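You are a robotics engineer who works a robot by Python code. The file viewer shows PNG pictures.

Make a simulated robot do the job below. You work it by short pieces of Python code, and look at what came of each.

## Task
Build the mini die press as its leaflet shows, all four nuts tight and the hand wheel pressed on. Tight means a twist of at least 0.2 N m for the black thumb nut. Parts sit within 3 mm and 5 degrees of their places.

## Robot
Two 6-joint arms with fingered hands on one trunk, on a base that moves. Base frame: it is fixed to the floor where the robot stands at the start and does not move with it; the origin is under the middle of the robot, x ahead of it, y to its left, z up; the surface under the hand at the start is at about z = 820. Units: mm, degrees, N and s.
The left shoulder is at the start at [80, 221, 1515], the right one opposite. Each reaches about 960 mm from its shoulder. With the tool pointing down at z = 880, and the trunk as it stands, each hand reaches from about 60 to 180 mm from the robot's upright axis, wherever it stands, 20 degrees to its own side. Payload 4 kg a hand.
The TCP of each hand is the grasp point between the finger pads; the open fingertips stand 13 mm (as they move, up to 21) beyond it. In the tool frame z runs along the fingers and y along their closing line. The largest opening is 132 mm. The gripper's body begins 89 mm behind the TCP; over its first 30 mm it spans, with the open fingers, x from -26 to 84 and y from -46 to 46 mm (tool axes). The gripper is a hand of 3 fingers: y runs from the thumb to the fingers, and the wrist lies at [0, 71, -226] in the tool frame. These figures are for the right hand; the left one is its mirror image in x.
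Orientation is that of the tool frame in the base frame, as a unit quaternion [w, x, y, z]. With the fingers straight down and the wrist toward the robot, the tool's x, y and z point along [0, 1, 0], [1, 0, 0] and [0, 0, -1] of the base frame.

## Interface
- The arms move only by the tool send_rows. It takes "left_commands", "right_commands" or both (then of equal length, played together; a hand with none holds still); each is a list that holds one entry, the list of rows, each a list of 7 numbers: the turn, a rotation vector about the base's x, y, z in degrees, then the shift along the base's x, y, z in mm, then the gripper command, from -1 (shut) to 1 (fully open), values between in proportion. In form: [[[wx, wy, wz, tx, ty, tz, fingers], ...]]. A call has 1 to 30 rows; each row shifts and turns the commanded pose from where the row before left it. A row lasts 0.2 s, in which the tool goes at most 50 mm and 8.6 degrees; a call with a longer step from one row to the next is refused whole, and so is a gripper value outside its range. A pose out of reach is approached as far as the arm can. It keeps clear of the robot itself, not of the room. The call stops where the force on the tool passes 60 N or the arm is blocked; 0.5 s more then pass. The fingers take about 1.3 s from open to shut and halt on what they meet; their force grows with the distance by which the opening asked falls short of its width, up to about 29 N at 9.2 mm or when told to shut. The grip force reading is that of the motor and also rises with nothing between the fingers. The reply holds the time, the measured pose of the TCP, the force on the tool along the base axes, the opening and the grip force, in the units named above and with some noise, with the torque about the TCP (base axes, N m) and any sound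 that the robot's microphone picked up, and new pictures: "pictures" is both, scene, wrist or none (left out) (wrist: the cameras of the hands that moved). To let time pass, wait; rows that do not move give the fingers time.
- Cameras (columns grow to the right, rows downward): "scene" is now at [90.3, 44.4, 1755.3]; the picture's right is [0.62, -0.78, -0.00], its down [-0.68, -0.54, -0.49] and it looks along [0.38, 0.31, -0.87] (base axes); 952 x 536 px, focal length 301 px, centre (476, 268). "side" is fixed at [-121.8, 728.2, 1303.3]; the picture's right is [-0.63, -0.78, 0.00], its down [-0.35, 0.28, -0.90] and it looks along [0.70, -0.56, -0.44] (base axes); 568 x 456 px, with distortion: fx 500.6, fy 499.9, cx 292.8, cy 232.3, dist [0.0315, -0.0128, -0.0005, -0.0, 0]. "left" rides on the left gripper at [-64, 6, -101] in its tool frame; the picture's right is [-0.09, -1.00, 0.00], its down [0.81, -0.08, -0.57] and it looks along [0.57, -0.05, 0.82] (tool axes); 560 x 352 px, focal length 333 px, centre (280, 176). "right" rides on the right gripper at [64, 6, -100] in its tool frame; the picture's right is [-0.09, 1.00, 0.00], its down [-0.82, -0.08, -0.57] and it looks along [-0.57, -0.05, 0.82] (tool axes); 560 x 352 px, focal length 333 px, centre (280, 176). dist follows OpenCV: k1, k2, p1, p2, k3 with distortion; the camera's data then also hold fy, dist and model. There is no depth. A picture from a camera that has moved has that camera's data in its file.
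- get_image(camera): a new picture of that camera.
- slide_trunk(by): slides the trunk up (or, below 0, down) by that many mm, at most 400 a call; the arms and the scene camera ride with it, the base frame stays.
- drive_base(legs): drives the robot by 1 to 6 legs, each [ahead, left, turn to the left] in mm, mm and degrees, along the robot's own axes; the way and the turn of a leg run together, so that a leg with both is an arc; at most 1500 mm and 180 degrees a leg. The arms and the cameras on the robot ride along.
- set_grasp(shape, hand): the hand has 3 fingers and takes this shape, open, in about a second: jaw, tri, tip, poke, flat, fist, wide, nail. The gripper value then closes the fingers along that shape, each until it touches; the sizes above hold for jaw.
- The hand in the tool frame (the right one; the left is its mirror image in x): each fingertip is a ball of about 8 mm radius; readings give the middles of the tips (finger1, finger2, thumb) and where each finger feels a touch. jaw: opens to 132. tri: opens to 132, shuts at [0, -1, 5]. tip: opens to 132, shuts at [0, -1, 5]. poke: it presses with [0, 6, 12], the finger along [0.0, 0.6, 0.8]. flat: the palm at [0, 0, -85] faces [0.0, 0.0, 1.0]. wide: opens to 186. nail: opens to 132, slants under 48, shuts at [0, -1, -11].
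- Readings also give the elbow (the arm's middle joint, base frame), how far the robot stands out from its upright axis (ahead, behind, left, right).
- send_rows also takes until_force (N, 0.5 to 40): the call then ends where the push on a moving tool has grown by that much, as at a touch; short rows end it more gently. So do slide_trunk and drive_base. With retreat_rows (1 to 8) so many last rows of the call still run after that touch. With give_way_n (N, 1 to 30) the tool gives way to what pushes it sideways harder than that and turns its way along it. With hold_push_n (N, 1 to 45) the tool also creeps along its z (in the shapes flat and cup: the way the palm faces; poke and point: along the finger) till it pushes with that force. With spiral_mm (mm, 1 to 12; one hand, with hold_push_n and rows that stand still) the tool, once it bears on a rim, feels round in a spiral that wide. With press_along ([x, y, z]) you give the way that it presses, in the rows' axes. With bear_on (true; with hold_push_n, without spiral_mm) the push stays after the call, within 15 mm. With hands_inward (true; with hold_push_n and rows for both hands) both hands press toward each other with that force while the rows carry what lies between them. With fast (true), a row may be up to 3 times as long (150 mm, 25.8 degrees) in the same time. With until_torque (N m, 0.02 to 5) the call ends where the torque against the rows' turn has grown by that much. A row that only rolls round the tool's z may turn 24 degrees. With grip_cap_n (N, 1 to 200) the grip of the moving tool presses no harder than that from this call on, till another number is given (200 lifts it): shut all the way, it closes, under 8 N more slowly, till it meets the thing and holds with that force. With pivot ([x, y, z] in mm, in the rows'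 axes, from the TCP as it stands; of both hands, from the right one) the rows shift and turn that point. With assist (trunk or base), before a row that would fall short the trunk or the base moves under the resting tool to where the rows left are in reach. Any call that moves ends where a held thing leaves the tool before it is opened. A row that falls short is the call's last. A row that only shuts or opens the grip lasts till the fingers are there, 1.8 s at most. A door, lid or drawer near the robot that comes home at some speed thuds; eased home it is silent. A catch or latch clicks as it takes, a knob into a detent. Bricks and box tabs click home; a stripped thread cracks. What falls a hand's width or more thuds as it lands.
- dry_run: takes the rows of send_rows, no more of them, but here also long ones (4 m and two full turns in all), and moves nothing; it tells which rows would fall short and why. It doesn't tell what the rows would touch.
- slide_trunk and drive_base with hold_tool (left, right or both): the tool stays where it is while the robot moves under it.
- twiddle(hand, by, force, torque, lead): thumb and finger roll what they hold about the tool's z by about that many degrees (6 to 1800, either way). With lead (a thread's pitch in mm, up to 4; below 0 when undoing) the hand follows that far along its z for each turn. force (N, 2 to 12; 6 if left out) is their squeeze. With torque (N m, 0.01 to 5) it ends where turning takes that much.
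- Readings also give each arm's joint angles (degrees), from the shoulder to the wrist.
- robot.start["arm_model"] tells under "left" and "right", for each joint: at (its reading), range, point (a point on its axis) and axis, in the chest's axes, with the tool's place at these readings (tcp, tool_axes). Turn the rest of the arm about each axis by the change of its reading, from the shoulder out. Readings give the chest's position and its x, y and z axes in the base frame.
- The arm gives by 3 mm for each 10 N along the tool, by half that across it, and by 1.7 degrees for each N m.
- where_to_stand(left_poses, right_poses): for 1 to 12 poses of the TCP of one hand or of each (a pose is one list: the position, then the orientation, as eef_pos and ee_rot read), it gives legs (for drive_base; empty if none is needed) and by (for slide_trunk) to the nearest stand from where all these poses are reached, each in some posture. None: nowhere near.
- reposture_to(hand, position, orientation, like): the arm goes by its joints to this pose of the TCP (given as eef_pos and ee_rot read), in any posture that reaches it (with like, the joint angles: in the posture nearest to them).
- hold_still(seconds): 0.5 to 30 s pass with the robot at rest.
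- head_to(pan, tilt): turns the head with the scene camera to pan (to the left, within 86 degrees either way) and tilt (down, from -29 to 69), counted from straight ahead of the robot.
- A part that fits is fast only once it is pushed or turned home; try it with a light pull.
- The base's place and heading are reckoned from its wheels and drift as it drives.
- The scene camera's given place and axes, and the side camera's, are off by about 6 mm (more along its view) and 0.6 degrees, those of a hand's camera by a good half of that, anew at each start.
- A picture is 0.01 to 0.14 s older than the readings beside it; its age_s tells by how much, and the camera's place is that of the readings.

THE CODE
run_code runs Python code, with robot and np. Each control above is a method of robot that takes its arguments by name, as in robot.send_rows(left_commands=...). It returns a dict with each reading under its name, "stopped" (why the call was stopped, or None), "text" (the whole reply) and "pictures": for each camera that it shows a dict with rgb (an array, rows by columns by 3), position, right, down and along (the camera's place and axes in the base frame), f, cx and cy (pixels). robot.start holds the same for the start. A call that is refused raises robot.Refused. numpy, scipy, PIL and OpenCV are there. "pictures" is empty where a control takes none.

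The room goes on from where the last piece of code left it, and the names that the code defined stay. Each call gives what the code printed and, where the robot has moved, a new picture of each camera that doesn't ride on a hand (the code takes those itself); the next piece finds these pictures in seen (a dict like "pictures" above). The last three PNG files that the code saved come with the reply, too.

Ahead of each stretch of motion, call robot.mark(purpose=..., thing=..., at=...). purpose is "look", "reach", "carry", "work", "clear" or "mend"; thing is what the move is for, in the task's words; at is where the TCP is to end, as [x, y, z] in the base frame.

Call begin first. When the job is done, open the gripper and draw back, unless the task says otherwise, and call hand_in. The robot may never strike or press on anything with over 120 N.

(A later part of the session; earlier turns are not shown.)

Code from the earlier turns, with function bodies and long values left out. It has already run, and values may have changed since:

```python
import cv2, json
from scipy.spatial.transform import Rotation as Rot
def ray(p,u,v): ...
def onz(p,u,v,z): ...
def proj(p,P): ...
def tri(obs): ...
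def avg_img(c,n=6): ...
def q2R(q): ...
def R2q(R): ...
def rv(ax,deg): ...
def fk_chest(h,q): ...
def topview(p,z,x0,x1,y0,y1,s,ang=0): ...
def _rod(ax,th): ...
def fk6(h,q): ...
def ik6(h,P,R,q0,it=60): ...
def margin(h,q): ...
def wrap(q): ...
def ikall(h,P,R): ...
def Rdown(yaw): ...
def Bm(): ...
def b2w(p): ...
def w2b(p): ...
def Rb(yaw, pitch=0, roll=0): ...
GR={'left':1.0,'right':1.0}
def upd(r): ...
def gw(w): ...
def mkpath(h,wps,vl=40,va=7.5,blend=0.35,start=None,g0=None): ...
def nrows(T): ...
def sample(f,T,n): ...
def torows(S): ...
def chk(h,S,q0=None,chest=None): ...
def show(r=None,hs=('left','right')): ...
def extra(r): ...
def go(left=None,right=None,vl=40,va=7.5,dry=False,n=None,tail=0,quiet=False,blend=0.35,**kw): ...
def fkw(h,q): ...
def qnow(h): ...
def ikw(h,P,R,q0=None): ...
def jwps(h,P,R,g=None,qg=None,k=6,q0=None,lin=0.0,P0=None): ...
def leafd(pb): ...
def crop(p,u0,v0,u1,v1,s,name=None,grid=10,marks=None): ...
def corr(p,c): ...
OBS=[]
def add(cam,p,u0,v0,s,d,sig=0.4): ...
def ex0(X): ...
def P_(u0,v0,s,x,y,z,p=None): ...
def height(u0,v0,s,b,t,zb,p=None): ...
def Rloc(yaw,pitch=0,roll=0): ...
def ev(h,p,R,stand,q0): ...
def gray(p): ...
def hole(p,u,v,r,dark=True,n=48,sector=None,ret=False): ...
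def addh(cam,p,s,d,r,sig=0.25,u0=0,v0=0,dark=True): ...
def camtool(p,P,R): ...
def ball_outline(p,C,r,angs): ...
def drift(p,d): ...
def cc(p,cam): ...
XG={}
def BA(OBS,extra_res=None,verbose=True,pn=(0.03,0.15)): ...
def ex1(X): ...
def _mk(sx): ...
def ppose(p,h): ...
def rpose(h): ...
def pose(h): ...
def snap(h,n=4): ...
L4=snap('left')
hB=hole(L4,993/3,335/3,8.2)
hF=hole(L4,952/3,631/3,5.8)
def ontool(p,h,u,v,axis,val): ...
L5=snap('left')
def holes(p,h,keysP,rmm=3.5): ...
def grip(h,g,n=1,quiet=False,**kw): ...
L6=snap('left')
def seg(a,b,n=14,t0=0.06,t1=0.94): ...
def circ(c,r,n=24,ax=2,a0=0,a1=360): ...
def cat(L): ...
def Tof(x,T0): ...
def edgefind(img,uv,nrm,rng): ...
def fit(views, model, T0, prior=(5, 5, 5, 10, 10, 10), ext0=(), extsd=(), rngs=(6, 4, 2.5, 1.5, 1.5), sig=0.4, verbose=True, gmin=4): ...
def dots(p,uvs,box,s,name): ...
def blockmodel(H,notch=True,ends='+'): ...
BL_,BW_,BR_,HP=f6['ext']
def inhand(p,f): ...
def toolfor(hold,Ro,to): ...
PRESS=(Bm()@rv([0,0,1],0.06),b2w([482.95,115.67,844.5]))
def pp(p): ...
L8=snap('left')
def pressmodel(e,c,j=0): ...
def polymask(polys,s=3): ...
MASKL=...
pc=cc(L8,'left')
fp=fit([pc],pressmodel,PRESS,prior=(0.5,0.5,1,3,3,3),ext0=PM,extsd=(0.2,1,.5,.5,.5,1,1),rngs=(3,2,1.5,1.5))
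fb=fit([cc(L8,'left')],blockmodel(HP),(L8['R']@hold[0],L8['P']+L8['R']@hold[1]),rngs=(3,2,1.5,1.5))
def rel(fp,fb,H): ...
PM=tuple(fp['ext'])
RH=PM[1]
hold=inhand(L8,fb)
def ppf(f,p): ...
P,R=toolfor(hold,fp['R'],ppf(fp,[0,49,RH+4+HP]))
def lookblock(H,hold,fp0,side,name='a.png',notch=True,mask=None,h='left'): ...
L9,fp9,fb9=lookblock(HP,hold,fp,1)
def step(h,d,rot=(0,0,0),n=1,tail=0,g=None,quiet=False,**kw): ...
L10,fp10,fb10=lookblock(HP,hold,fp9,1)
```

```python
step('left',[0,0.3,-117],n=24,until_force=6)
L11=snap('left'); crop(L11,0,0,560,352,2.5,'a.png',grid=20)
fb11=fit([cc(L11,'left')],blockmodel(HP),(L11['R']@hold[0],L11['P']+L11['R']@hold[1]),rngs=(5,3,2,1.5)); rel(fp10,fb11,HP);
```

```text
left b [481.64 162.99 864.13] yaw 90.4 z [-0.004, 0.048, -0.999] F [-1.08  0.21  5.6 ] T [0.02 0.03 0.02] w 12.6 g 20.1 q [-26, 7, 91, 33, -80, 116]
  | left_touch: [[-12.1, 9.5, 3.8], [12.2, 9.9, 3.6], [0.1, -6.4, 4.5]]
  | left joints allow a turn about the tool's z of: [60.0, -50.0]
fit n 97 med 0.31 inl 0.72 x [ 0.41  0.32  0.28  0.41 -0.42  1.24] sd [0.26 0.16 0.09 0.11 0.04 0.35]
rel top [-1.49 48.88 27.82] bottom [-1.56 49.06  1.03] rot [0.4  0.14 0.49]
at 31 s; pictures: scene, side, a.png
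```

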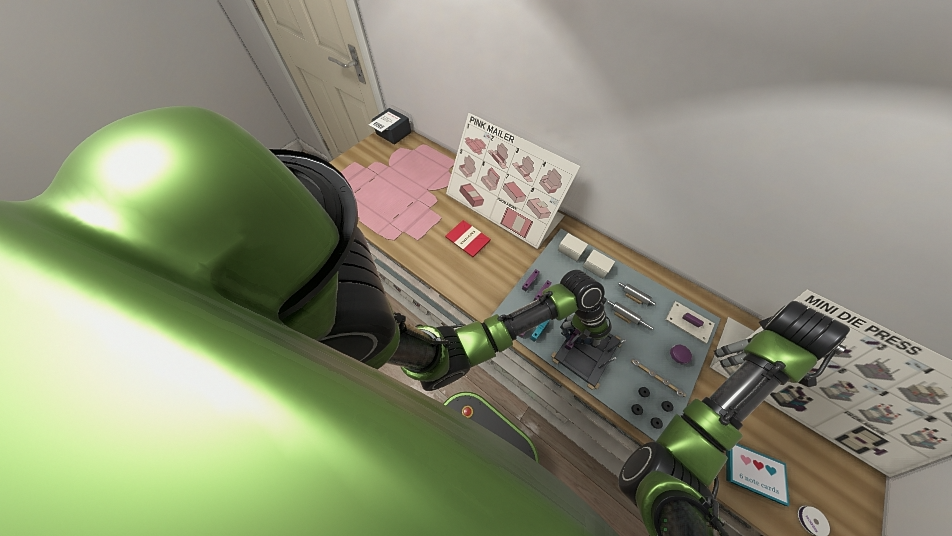

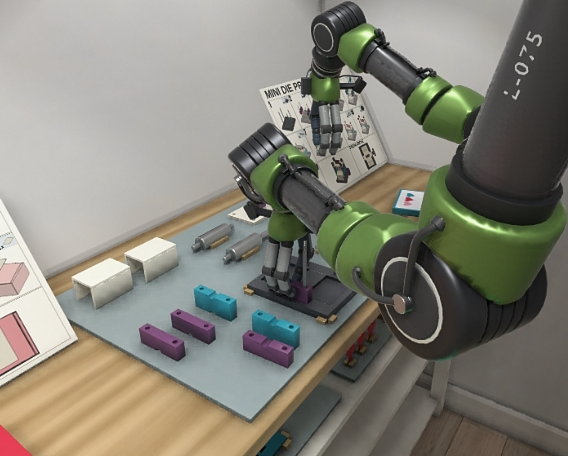

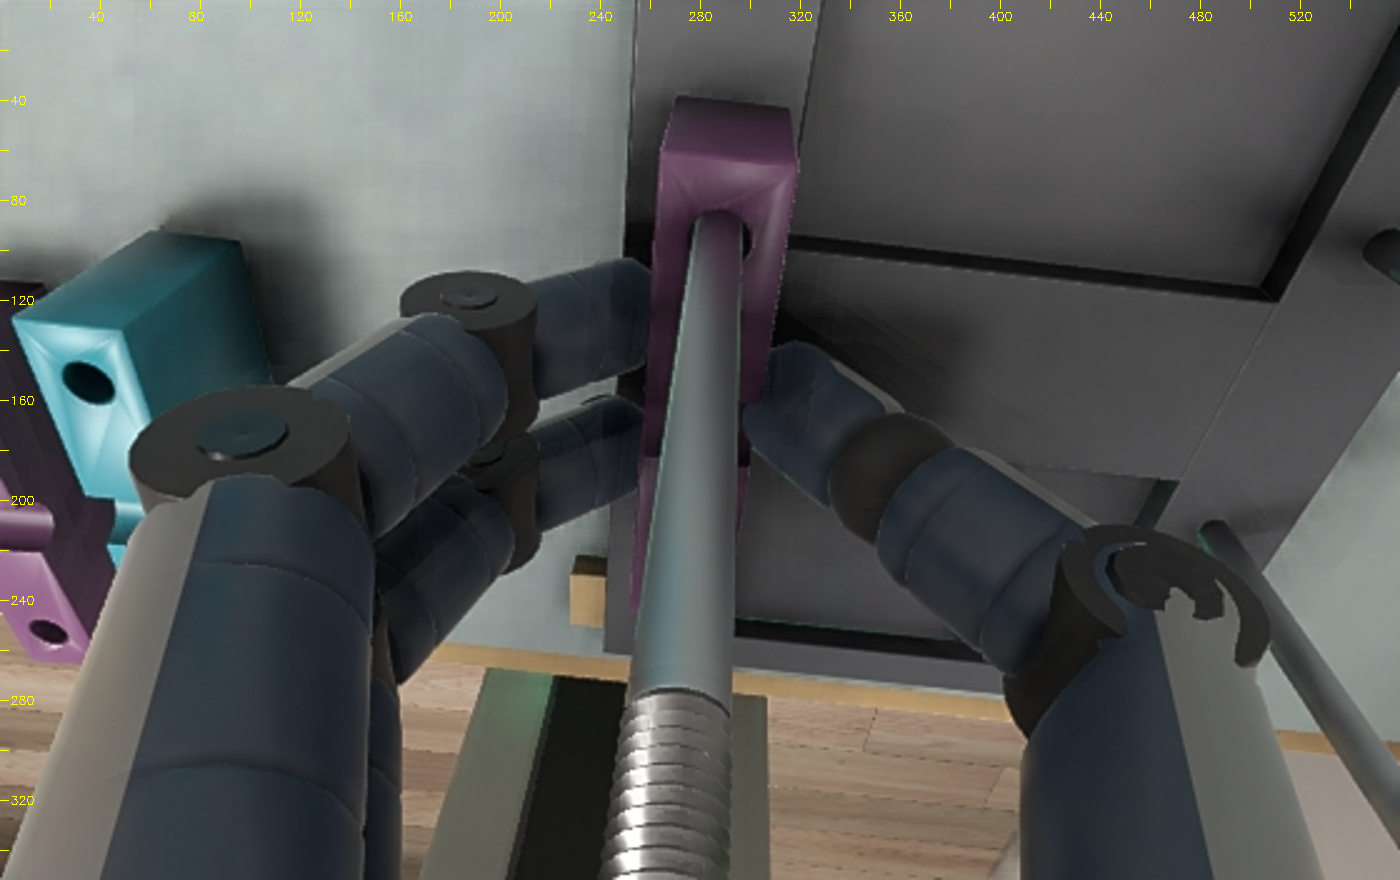

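```python
PRESS=(Bm()@rv([0,0,1],0.03),b2w([482.4,115.2,843.5]))
pc=cc(L5,'left'); pc4=cc(L4,'left')
fA=fit([pc4],blockmodel(HP),(Bm()@rv([0,0,1],3),b2w([433.2,291.2,856])),prior=(0.5,0.5,2,3,3,1),rngs=(4,3,2,1.5))
print(w2b(fA['t']),Rot.from_matrix(Bm().T@fA['R']).as_rotvec(degrees=True))
cA=w2b(fA['t']); yA=Rot.from_matrix(Bm().T@fA['R']).as_rotvec(degrees=True)[2]
P0,R0_=pose('left'); up=P0+[0,0,122]
qup,_=ikw('left',up,R0_)
pre=b2w([cA[0],cA[1],925])
jw=jwps('left',pre,Rb(180+yA),qg=[-25,0,108,-15,-75,-155],k=14,q0=qup)
wl=[(up,R0_,gw(28))]+[(p,r,gw(28+62*(i+1)/14)) for i,(p,r,g) in enumerate(jw)]
for p,r,g in wl: print(w2b(p),w2b(p+r@[0,50,13]),w2b(p+r@[0,-50,13]),w2b(p+r@[-84,0,-100]))
f,T=mkpath('left',wl,45,8.2); print(nrows(T),chk('left',sample(f,T,nrows(T))))
```

```text
fit n 118 med 0.22 inl 0.9 x [ 0.21  0.3  -0.13 -0.25 -0.18  0.08] sd [0.28 0.16 0.09 0.11 0.06 0.22]
[432.96 291.01 856.08] [0.2  0.31 2.87]
[481.64 162.99 986.13] [481.28 213.55 975.54] [481.91 113.67 970.76] [ 565.99  158.75 1085.75]
[515.33 173.68 981.79] [528.97 223.07 975.23] [508.14 126.01 963.22] [ 569.94  147.65 1097.53]
[545.33 178.44 985.88] [571.25 223.12 987.13] [531.78 134.8  961.78] [ 563.8   135.22 1107.73]
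[568.52 177.03 995.89] [ 603.4   213.36 1007.4 ] [550.7  139.84 964.78] [ 548.27  123.5  1113.28]
[ 582.62  170.07 1008.49] [ 622.01  194.8  1030.97] [563.34 141.5  970.  ] [ 525.19  114.9  1112.  ]
[ 586.47  159.13 1020.05] [ 625.36  169.86 1052.31] [568.93 140.79 975.05] [ 497.29  111.91 1102.96]
[ 580.16  146.65 1027.26] [ 613.59  142.31 1066.41] [567.5  139.29 977.72] [ 467.78  116.74 1086.68]
[ 564.97  135.73 1027.71] [ 588.63  116.88 1069.6 ] [559.9  139.02 976.41] [ 439.94  130.85 1065.11]
[ 543.15  129.68 1020.34] [ 553.91   98.67 1060.23] [547.63 142.17 970.41] [ 416.69  154.68 1041.3 ]
[ 517.62  131.58 1005.64] [ 513.86   92.37 1039.07] [532.63 150.73 960.07] [ 400.27  187.32 1018.94]
[491.54 143.68 985.65] [ 473.27  101.48 1009.21] [517.03 166.17 946.75] [ 391.91  226.58 1001.71]
[467.95 167.01 963.67] [436.74 127.61 975.61] [502.86 189.11 932.66] [391.83 269.08 992.68]
[449.34 201.02 943.67] [408.04 169.99 944.33] [491.79 219.14 920.47] [399.17 310.74 993.66]
[437.42 243.55 929.67] [389.75 225.41 921.45] [484.96 254.76 912.84] [ 412.24  347.28 1004.91]
[432.96 291.01 925.  ] [383.03 288.51 912.  ] [482.9  293.51 912.  ] [ 428.76  374.91 1025.  ]
40 ([34, 32, 26, 20, 18, 19, 20, 20, 21, 22, 22, 23, 24, 25, 25, 26, 27, 27, 28, 29, 30, 30, 31, 32, 31, 31, 31, 30, 30, 30, 29, 29, 28, 28, 28, 27, 27, 26, 26, 22, 20], array([ -24.59,  -13.23,  121.29,  -18.35,  -72.49, -152.08]))
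at 31 s; pictures: none, as the robot has not moved
```

```python
def handpts(p,r,w,h):
    s=-1 if h=='left' else 1; y=w/2+8
    L=[[12,y,5],[-12,y,5],[0,-y,5],[12,y+14,-14],[-12,y+14,-14],[0,-y-12,-12],[12,y+20,-46],[-12,y+20,-46],[0,-y-28,-45],[s*70,6,-100],[0,0,-100]]
    return np.array(L)@r.T+p
def rodclear(pts):
    q=(pts-PRESS[1])@PRESS[0]; d=[]
    for sx in(-1,1):
        for sy in(-1,1): d.append(np.sqrt((q[:,0]-28*sx)**2+(q[:,1]-49*sy)**2+np.maximum(q[:,2]-RH,0)**2).min())
    return min(d)-13
q1,_=ikw('left',b2w([cA[0],cA[1],985]),Rb(180+yA),[-25,0,108,-15,-75,-155])
ss=np.linspace(0,1,15)[1:]
jw=[fkw('left',qup+(q1-qup)*s+np.array([12,0,3,0,0,0])*np.sin(np.pi*s))[:2] for s in ss]
up=P0+[0,0,126]
wl=[(up,R0_,gw(28))]+[(p+[0,0,4*(1-s)],r,gw(28+62*s)) for s,(p,r) in zip(ss,jw)][:-1]+[(b2w([cA[0],cA[1],975]),Rb(180+yA),gw(90)),(b2w([cA[0],cA[1],890]),Rb(180+yA),gw(90))]
for p,r,g in wl: hp=handpts(p,r,(g+1)*66,'left'); print(w2b(p),round(rodclear(hp)),hp[:,2].min().round())
f,T=mkpath('left',wl,45,8.2); print(nrows(T),chk('left',sample(f,T,nrows(T))))
```

```text
[481.64 162.99 990.13] 28 984.0
[527.4  192.73 994.86] 23 987.0
[ 567.    218.29 1008.84] 56 998.0
[ 597.46  237.38 1028.87] 79 1013.0
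[ 617.05  248.22 1050.84] 94 1028.0
[ 625.23  250.22 1070.43] 108 1040.0
[ 622.34  244.39 1083.87] 119 1042.0
[ 609.37  233.32 1088.56] 127 1040.0
[ 587.82  220.81 1083.56] 125 1038.0
[ 559.81  211.18 1069.73] 108 1033.0
[ 528.08  208.43 1049.56] 91 1020.0
[ 496.01  215.29 1026.8 ] 71 1004.0
[ 467.33  232.61 1005.79] 60 991.0
[445.48 258.98 990.74] 80 982.0
[432.96 291.01 975.  ] 120 970.0
[432.96 291.01 890.  ] 118 885.0
42 ([34, 32, 26, 20, 17, 18, 18, 18, 19, 19, 20, 20, 21, 21, 22, 22, 23, 23, 24, 24, 25, 25, 24, 24, 23, 23, 22, 22, 22, 21, 21, 20, 20, 20, 19, 19, 19, 19, 19, 18, 19, 21, 22], array([ -24.61,  -14.08,  116.12,  -19.07,  -66.79, -150.01]))
at 31 s; pictures: none, as the robot has not moved
```

```python
robot.mark(purpose='clear',thing='lower bearing block',at=up.tolist())
grip('left',gw(28),quiet=True)
f,T=mkpath('left',wl,45,8.2); S=sample(f,T,nrows(T)); rows=torows(S)
k=12
def play(h,rows,**kw):
    r=upd(robot.send_rows(**{h+'_commands':[rows]},**kw)); GR[h]=rows[-1][6]; return r
wl1=[(up,R0_,gw(28))]
print(max(np.linalg.norm(r[:3]) for r in rows),max(np.linalg.norm(r[3:6]) for r in rows))
r=play('left',rows[:k]); show(r,['left'])
if not r['stopped']:
    robot.mark(purpose='reach',thing='second lower bearing block',at=b2w([cA[0],cA[1],855]).tolist())
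    r=play('left',rows[k:]); show(r,['left']); extra(r)
L12=snap('left'); print(L12['tips'])
pc=cc(L12,'left'); m=blockmodel(HP); 
dots(L12,[proj(pc,m([],None)[0]@fA['R'].T+fA['t'])],(0,0,560,352),3,'a.png')
```

```text
8.082931688297602 44.35755188223524
left b [ 611.56  244.62 1041.16] yaw 54.7 z [0.779, -0.02, -0.626] F [-0.11  0.34  0.8 ] T [-0.   -0.01 -0.01] w 43.9 g 0.0 q [-17, 5, 115, 20, -94, 53]
left b [431.83 288.49 886.71] yaw -177.0 z [0.002, 0.002, -1.0] F [ 0.26 -0.18 -0.3 ] T [ 0.01 -0.01 -0.01] w 89.9 g 0.0 q [-25, -14, 116, -20, -66, -149]
  | left joints allow a turn about the tool's z of: [10.0, -80.0]
[[-11.5  52.8   5.3]
 [ 12.   52.9   4.9]
 [ -0.1 -54.5   4.7]]
at 42 s; pictures: scene, side, a.png
```

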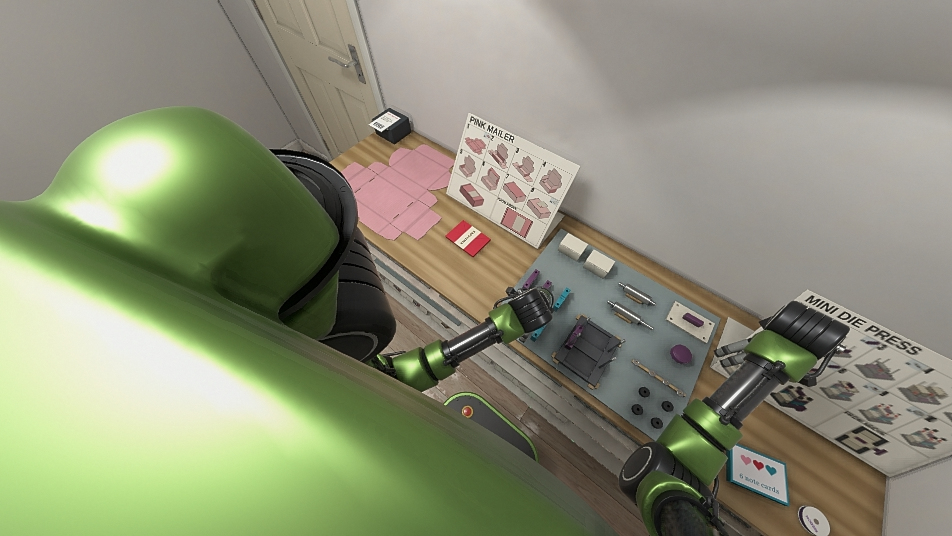

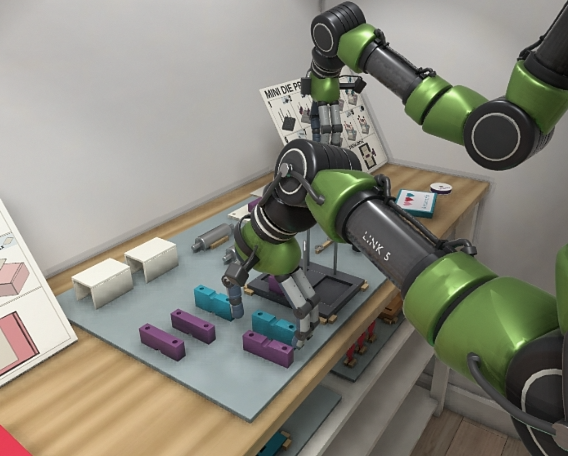

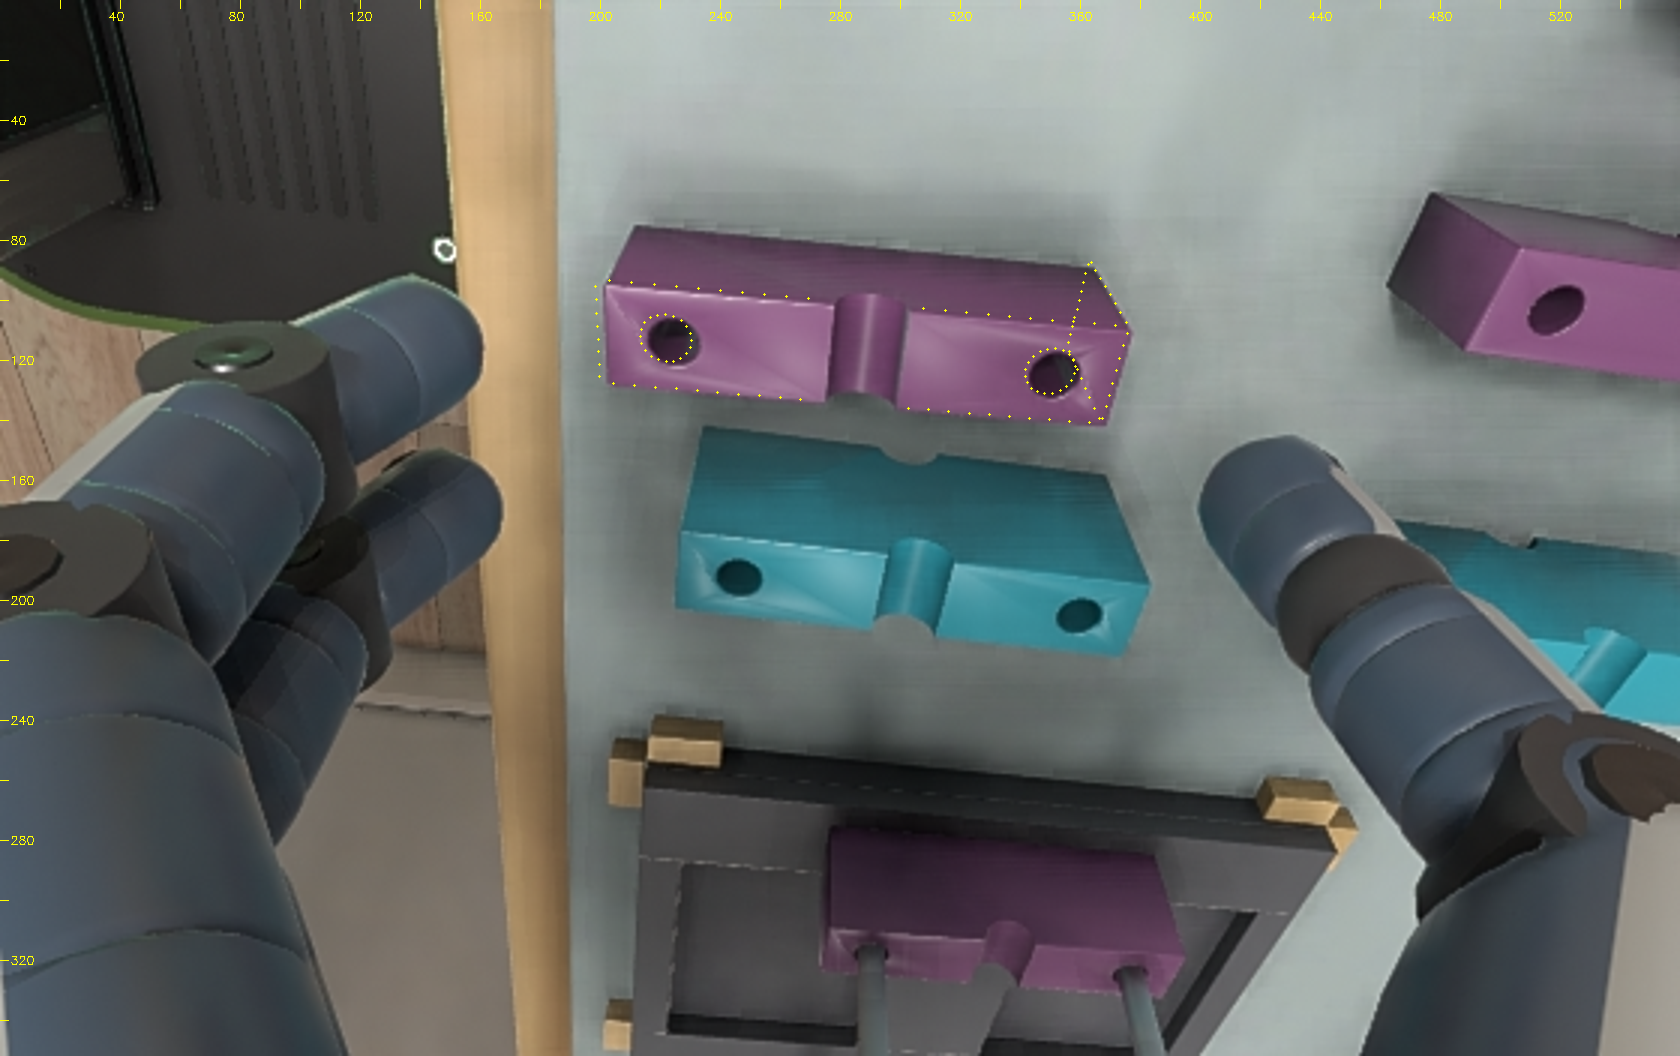

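```python
addh('left',L12,3,dict(t1F=(739,578),t1B=(1079,615),lA2F=(673,341),lA2B=(1054,374),c1F=(1557,309)),7.5,0.3)
OBS.append(('left',L4,'lA2B',hB,0.3)); OBS.append(('left',L4,'lA2F',hF,0.3))
addh('left',L8,3,dict(lA2B=(395,185),t1B=(538,155)),5.2,0.3)
addh('left',L6,3,dict(lBB=(482,287)),11.7,0.3,u0=140); addh('left',L6,3,dict(lBF=(426,682)),8,0.3,u0=140)
add('left',L8,250,0,5,dict(rtBL=(388,232),rtFR=(1260,914),pB1=(958,172),pF1=(867,419),pFL1=(361,364),pF0=(762,721),bpFR=(889,782),pBL1=(404,112)),0.35)
def ex2(X):
    r=list(ex1(X)); r+=[(X['lA2F'][2]-X['lBB'][2])/0.1,(X['lA2B'][2]-X['lBB'][2])/0.1,(np.linalg.norm(X['lA2F']-X['lA2B'])-56)/0.1,(np.linalg.norm(X['rtFL']-X['rtBL'])-56)/0.1,(np.linalg.norm(X['rtFL']-X['rtFR'])-98)/0.15]
    return np.array(r)
OBS[:]=[o for o in OBS if o[2]!='mFL']
X=BA(OBS,ex2,pn=(0.12,0.6)); Xb={k:w2b(v) for k,v in XG.items()}
for k in ['lA2B','lA2F','t1B','t1F','t2B','t2F','c1B','c1F','c2B','rtFL','rtBR','rbFR','mFR','w1','tpFL','T2tBR','T2bFR']: print(k,Xb[k])
def blockmodel(H,notch=True):
    def m(e,c,j=0):
        L,W,r,Hh=(e if len(e) else (BL_,BW_,BR_,H)); n=6.2 if notch else 0; E=[]
        if m.c is None: m.c=c
        c=m.c
        for sy in(-1,1):
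            for sx in(-1,1): E.append(seg([sx*L,sy*W,0],[sx*n,sy*W,0],10))
        for sx in(-1,1):
            E.append(seg([sx*L,-W,0],[sx*L,W,0],8))
            if m.holes: E.append(circ([sx*28,0,0],r,20))
        vx={s:s*c[0]>L+6 for s in(-1,1)}; vy={s:s*c[1]>W+6 for s in(-1,1)}
        for s in(-1,1):
            if vx[s]: E.append(seg([s*L,-W,-Hh],[s*L,W,-Hh],10))
            if vy[s]: E+=[seg([-L,s*W,-Hh],[-7,s*W,-Hh],10),seg([L,s*W,-Hh],[7,s*W,-Hh],10)]
            for t in(-1,1):
                if vx[s] or vy[t]: E.append(seg([s*L,t*W,0],[s*L,t*W,-Hh],8))
        return cat(E)
    m.c=None; m.holes=True
    return m
fA=fit([cc(L12,'left')],blockmodel(HP),(fA['R'],fA['t']),prior=(0.4,0.4,2,3,3,2),ext0=(BL_,BW_,BR_,HP),extsd=(.2,.2,.2,1),rngs=(4,3,2,1.5))
print(w2b(fA['t']),Rot.from_matrix(Bm().T@fA['R']).as_rotvec(degrees=True))
```

```text
t1F [739.39 578.1 ] 12.2 15.4
t1B [1079.22  615.81] 11.1 15.4
lA2F [674.03 342.08] 15.3 18.0
lA2B [1054.61  374.93] 14.3 17.6
c1F [1556.49  310.26] 13.5 21.1
lA2B [395.2  185.88] 8.8 11.8
t1B [537.72 155.98] 9.7 11.8
lBB [482.37 288.21] 22.8 24.8
lBF [426.47 682.3 ] 12.9 18.5
side [-0.22  0.13  0.29  0.72  0.44 -0.9 ] sd [0.12 0.12 0.11 2.11 2.07 1.66]
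scene [ 0.43  0.14 -0.08  5.05 -1.09 -6.94] sd [0.18 0.17 0.14 2.67 2.91 2.44]
left [-0.13  0.01 -0.04 -1.53 -1.2  -0.95] sd [0.09 0.09 0.1  0.5  1.   1.23]
right [ 0.02 -0.25  0.03 -0.11  1.97 -8.24] sd [0.17 0.16 0.12 0.99 1.28 1.29]
drift {0: array([ 1.17, -3.61, -0.21])}
rms 0.4417271338828636 []
lA2B [461.78 292.84 853.82]
lA2F [405.85 289.98 853.83]
t1B [475.05 254.72 861.84]
t1F [419.06 254.55 861.86]
t2B [595.16 252.95 861.85]
t2F [539.17 252.97 861.86]
c1B [585.83 313.15 853.58]
c1F [529.83 313.   853.59]
c2B [596.72 364.58 853.58]
rtFL [455.21 164.55 951.49]
rtBR [511.33  66.65 951.52]
rbFR [455.34  66.56 842.13]
mFR [ 384.7  -163.9   826.93]
w1 [534.03  -9.37 837.96]
tpFL [721.88 -39.65 836.72]
T2tBR [774.71 183.82 874.02]
T2bFR [723.94 182.74 829.94]
fit n 132 med 0.16 inl 1.0 x [-0.96 -0.29  0.    0.93 -0.13 -2.66 37.77  7.77  3.69 26.48] sd [0.35 0.24 0.11 0.06 0.12 0.25 0.09 0.04 0.04 0.5 ]
[433.88 290.94 853.42] [-0.75 -0.01  2.87]
at 42 s; pictures: none, as the robot has not moved
```

```python
PRESS=(Bm()@rv([0,0,1],0.05),b2w([483.0,115.4,841.5]))
go(left=[(b2w([434.6,291.2,853]),Rb(182.9),gw(88))],vl=15,tail=1)
L13=snap('left')
f13=fit([cc(L13,'left')],blockmodel(HP),(fA['R'],fA['t']),prior=(0.4,0.4,2,3,3,2),rngs=(6,4,2,1.5))
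h13=inhand(L13,f13); print('in tool',h13[1],Rot.from_matrix(h13[0]@Rdown(180)).as_rotvec(degrees=True))
dots(L13,f13['uv'],(0,0,560,352),2.5,'a.png')
```

```text
left b [437.2  293.19 852.71] yaw -177.1 z [0.003, 0.002, -1.0] F [-0.73  0.   -0.5 ] T [-0.    0.02  0.01] w 88.5 g 0.1 q [-24, -14, 110, -20, -60, -148]
  | left joints allow a turn about the tool's z of: [10.0, -90.0]
fit n 132 med 0.25 inl 0.86 x [-0.63 -0.21  0.09  0.7   1.37  0.87] sd [0.15 0.25 0.15 0.06 0.07 0.11]
in tool [ 0.69  2.72 -1.57] [ 0.02  1.48 -0.06]
at 44 s; pictures: scene, side, a.png
```

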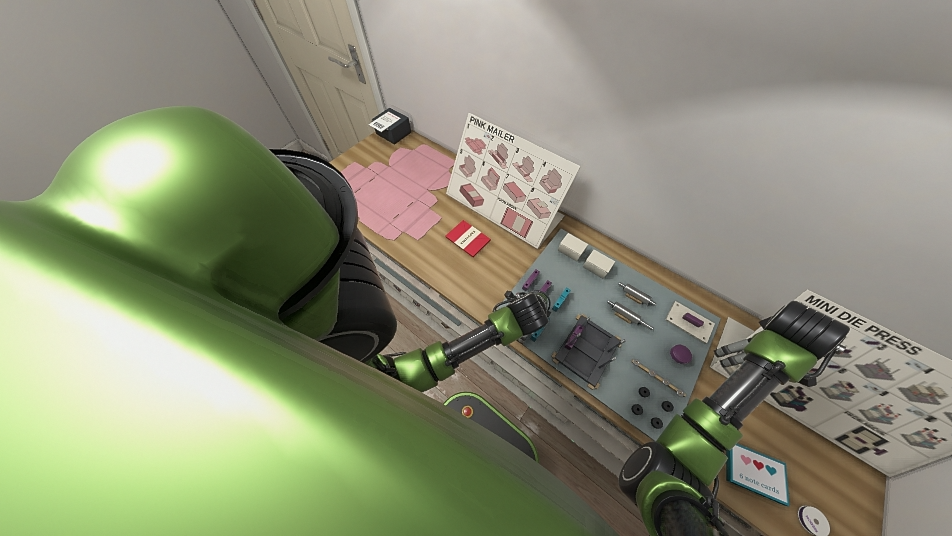

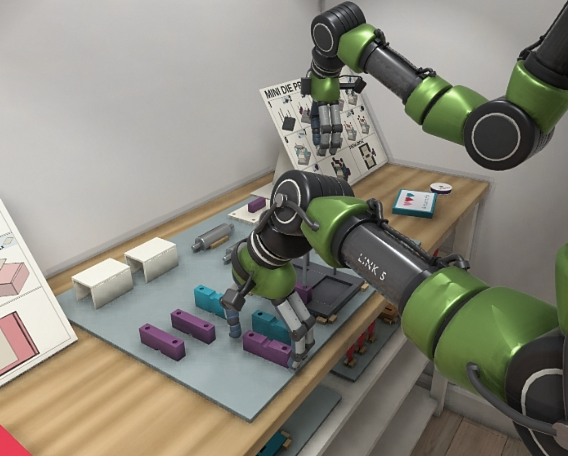

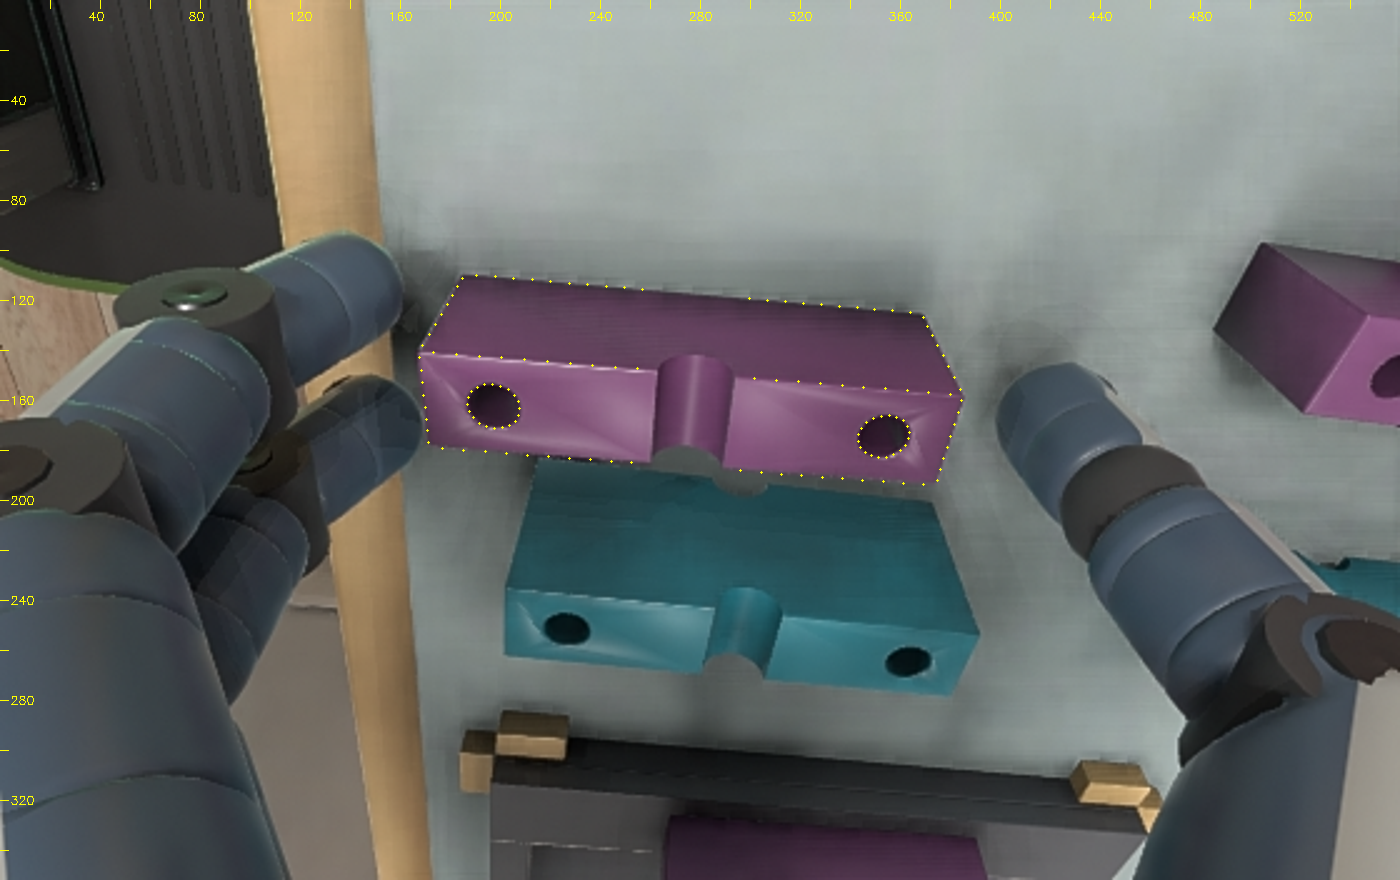

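```python
r=grip('left',-1,grip_cap_n=18)
L14=snap('left')
f14=fit([cc(L14,'left')],blockmodel(HP),(f13['R'],f13['t']),rngs=(6,4,2,1.5))
h14=inhand(L14,f14); print('in tool',h14[1],Rot.from_matrix(h14[0]@Rdown(180)).as_rotvec(degrees=True))
dots(L14,f14['uv'],(0,0,560,352),2.5,'a.png')
```

```text
left b [437.03 293.37 852.39] yaw -177.1 z [0.003, 0.002, -1.0] F [-0.34 -0.11  0.  ] T [ 0.01 -0.01 -0.03] w 62.3 g 17.8 q [-24, -14, 110, -20, -60, -148]
  | left_touch: [[-7.1, 40.1, 2.4], [8.7, 43.1, 6.7], [0.5, -33.2, 3.4]]
  | left joints allow a turn about the tool's z of: [10.0, -90.0]
[[-12.2, 38.7, 4.9], [12.0, 42.3, 6.5], [0.9, -38.9, 3.0]]
fit n 120 med 0.23 inl 0.89 x [ 0.15 -1.24  0.99 -2.74 -0.33  1.06] sd [0.16 0.31 0.19 0.07 0.08 0.13]
in tool [ 1.18  5.3  -2.95] [ 1.26  1.35 -1.06]
at 45 s; pictures: scene, side, a.png
```

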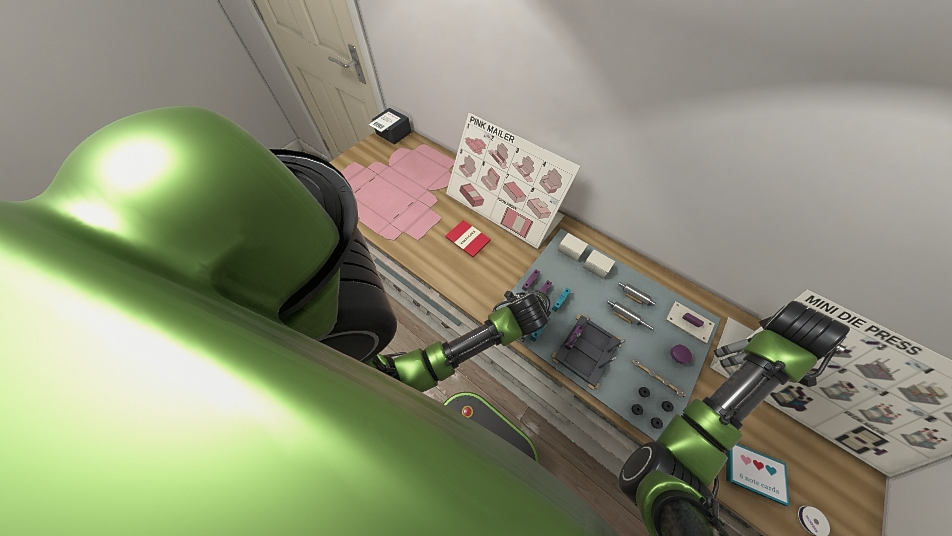

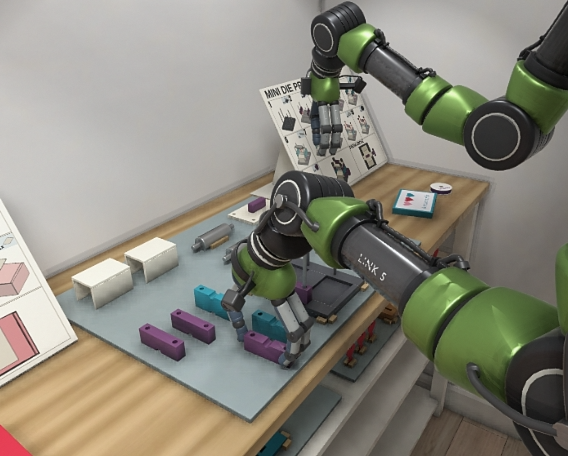

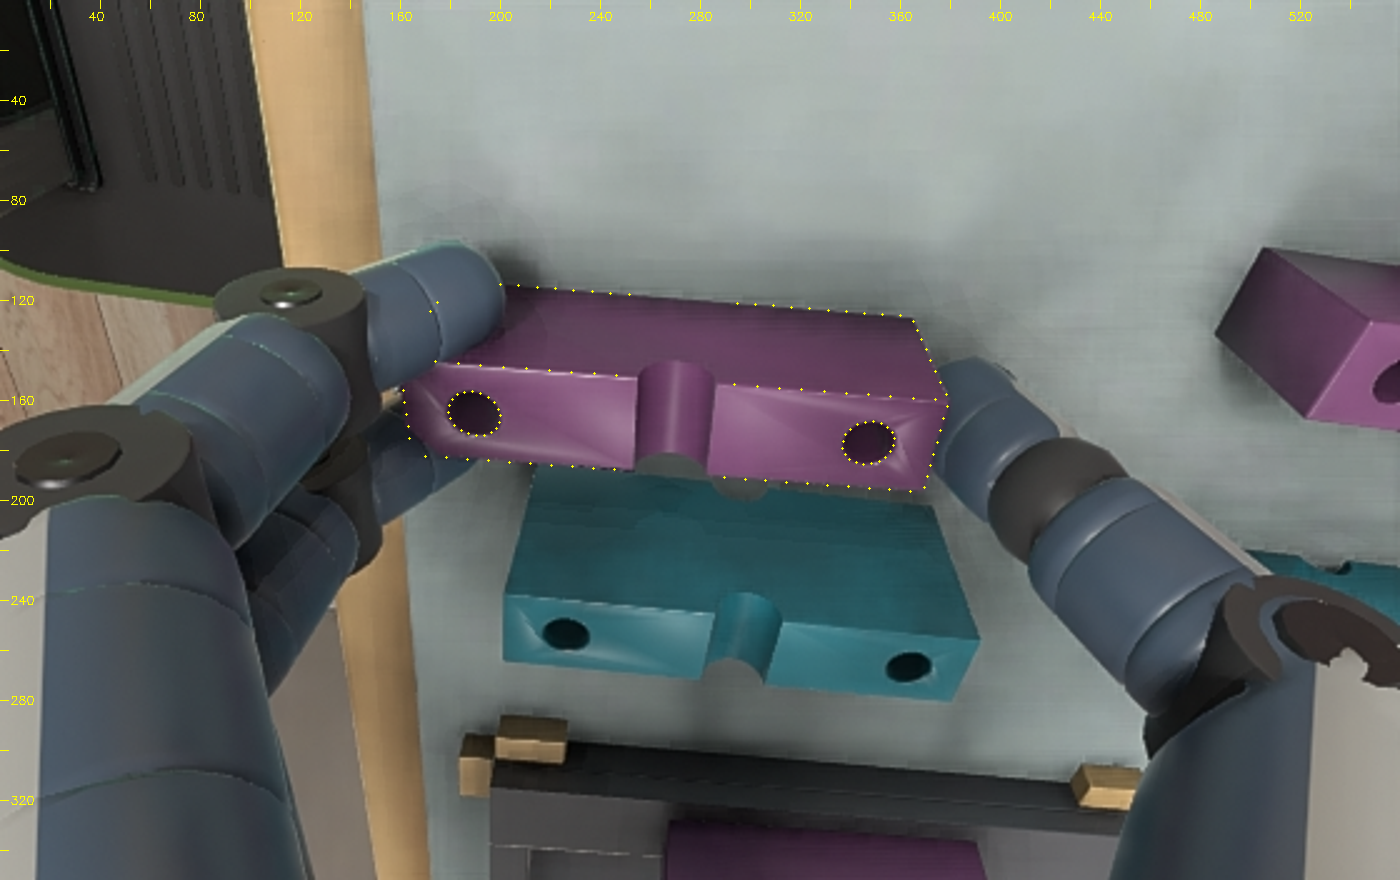

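```python
robot.mark(purpose='carry',thing='second lower bearing block',at=pp([0,-49,26]).tolist())
step('left',[0,0,45],n=4)
L15=snap('left'); print(L15['tips'])
f15=fit([cc(L15,'left')],blockmodel(HP),(L15['R']@h14[0],L15['P']+L15['R']@h14[1]),rngs=(6,4,2,1.5))
h15=inhand(L15,f15); print('in tool',h15[1],Rot.from_matrix(h15[0]@Rdown(180)).as_rotvec(degrees=True))
dots(L15,f15['uv'],(0,0,560,352),2.5,'a.png')
```

```text
left b [435.98 292.57 896.59] yaw -177.0 z [0.006, 0.003, -1.0] F [0.46 0.49 0.5 ] T [ 0.   -0.02  0.02] w 62.3 g 18.4 q [-25, -14, 117, -19, -68, -150]
  | left_touch: [[-6.0, 39.5, 1.9], [9.1, 43.3, 8.4], [-0.8, -32.8, 3.2]]
  | left joints allow a turn about the tool's z of: [10.0, -80.0]
[[-12.2  38.7   4.9]
 [ 12.   42.3   6.5]
 [  0.9 -38.9   3. ]]
fit n 119 med 0.25 inl 0.87 x [ 0.09 -0.14  0.08 -0.04 -0.    0.06] sd [0.16 0.29 0.17 0.06 0.09 0.14]
in tool [ 1.18  5.34 -3.  ] [ 1.4   1.25 -1.14]
at 47 s; pictures: scene, side, a.png
```

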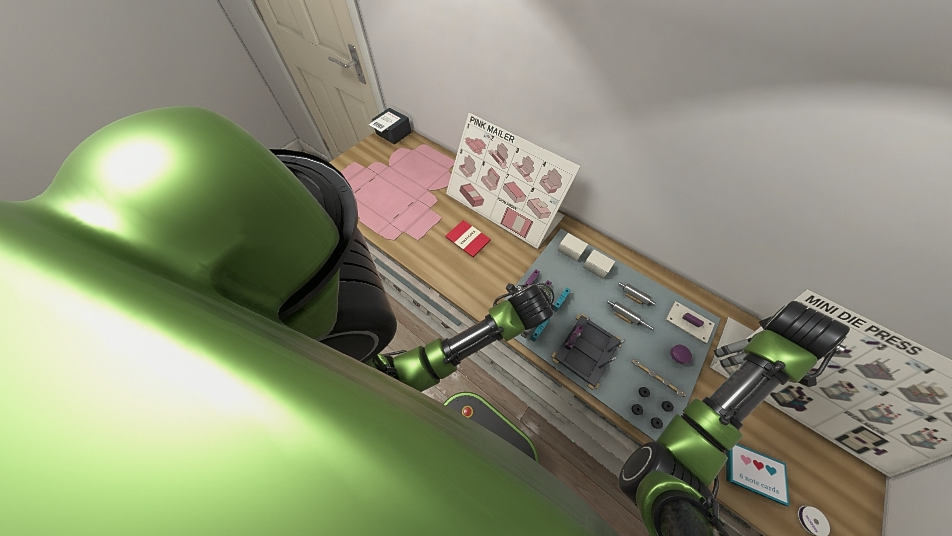

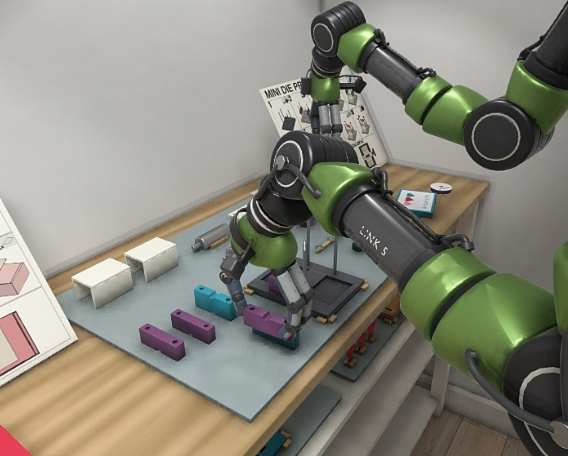

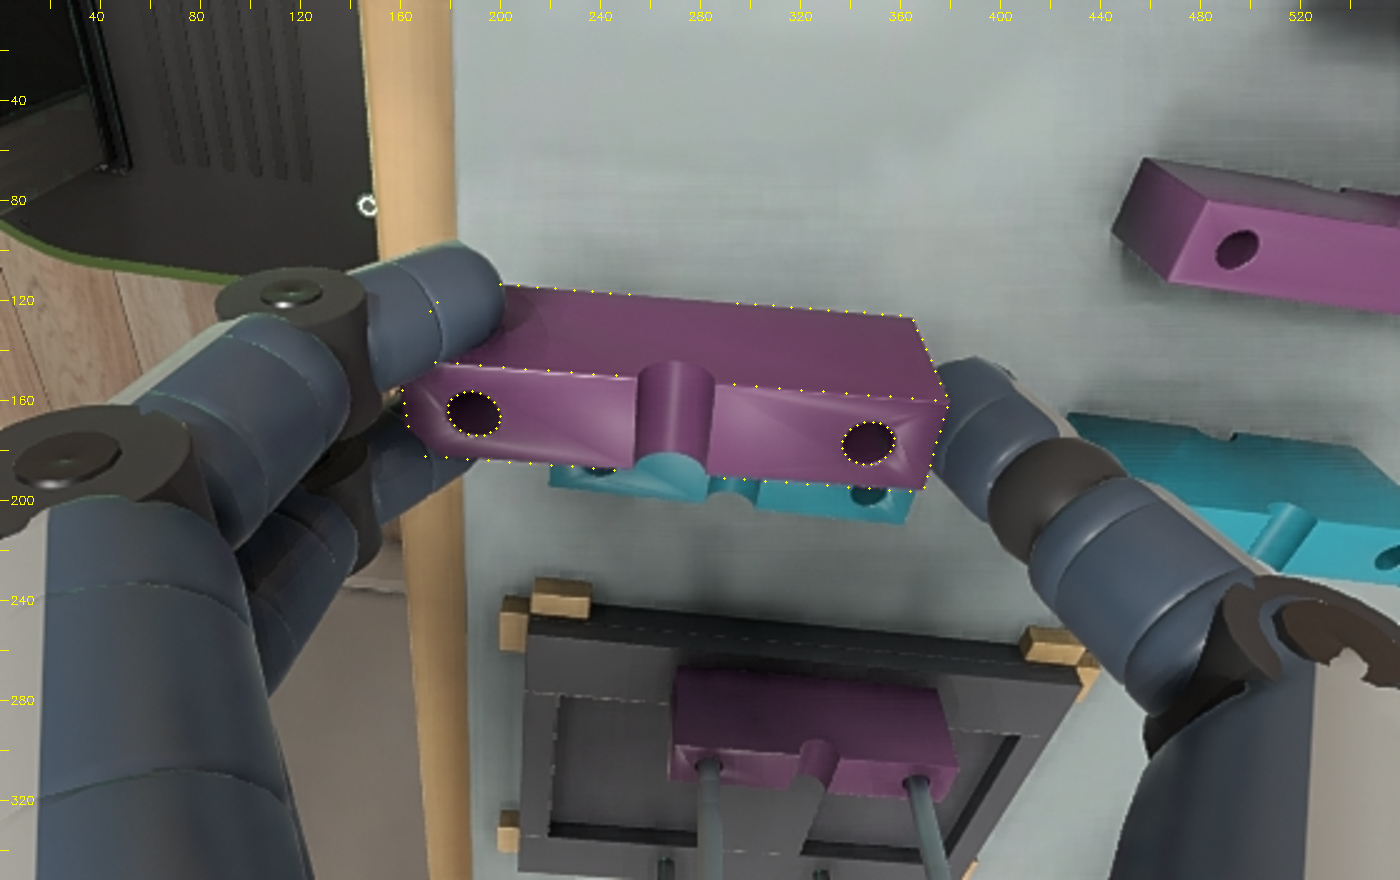

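```python
fH=fit([cc(L13,'left')],blockmodel(HP),(Bm()@rv([0,0,1],2.9),f13['t']),prior=(0.05,0.2,2,3,3,2),ext0=(BL_,BW_,BR_,HP),extsd=(.3,.3,.2,2),rngs=(3,2,1.5,1.5))
BL_,BW_,BR_,HP2=fH['ext']
f15=fit([cc(L15,'left')],blockmodel(HP2),(f15['R'],f15['t']),rngs=(3,2,1.5))
hold=inhand(L15,f15); print('in tool',hold[1],Rot.from_matrix(hold[0]@Rdown(180)).as_rotvec(degrees=True))
P,R=toolfor(hold,PRESS[0],pp([0,-49,RH+9+HP2]))
pb=w2b(P)
wl=[(b2w([445,270,1000]),None),(b2w([pb[0],130,1003]),R),(b2w([pb[0],pb[1]+4,998]),R),(P,R)]
f,T=mkpath('left',wl,35); S=sample(f,T,nrows(T)); print(chk('left',S)); print([w2b(s[0]).round().tolist() for s in S])
go(left=wl,vl=35,tail=1)
L16=snap('left'); pc=cc(L16,'left')
uv=proj(pc,pressmodel([],PRESS[0].T@(pc['position']-PRESS[1]))[0]@PRESS[0].T+PRESS[1])
dots(L16,[uv],(0,0,560,352),3,'a.png')
```

```text
fit n 132 med 0.16 inl 0.95 x [-0.    0.25 -0.26  0.03  0.02 -0.07 37.82  7.87  3.7  25.45] sd [0.05 0.26 0.16 0.06 0.11 0.16 0.08 0.04 0.03 0.15]
fit n 117 med 0.17 inl 0.96 x [ 1.44  1.1  -0.67  0.13  0.09  0.05] sd [0.15 0.27 0.17 0.06 0.07 0.11]
in tool [ 1.09  5.22 -3.06] [ 0.29 -0.18 -0.47]
([21, 21, 20, 19, 19, 20, 22, 24, 26, 27, 28, 29, 30], array([ -46.56,   15.78,   98.51,  -27.59,  -85.18, -138.15]))
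[[436.0, 293.0, 897.0], [437.0, 290.0, 910.0], [440.0, 283.0, 940.0], [443.0, 276.0, 970.0], [447.0, 262.0, 992.0], [455.0, 239.0, 1000.0], [464.0, 210.0, 1001.0], [473.0, 180.0, 1002.0], [482.0, 150.0, 1003.0], [488.0, 120.0, 1002.0], [488.0, 89.0, 1000.0], [488.0, 70.0, 993.0], [488.0, 67.0, 984.0]]
left b [489.3   66.12 985.67] yaw 179.7 z [-0.012, 0.001, -1.0] F [ 0.68  0.53 -1.2 ] T [ 0.02  0.03 -0.03] w 62.0 g 18.1 q [-47, 16, 98, -28, -86, -138]
  | left_touch: [[-6.8, 40.3, 2.0], [9.8, 43.2, 7.9], [0.1, -32.4, 2.9]]
  | left joints allow a turn about the tool's z of: [30.0, -50.0]
at 50 s; pictures: scene, side, a.png
```

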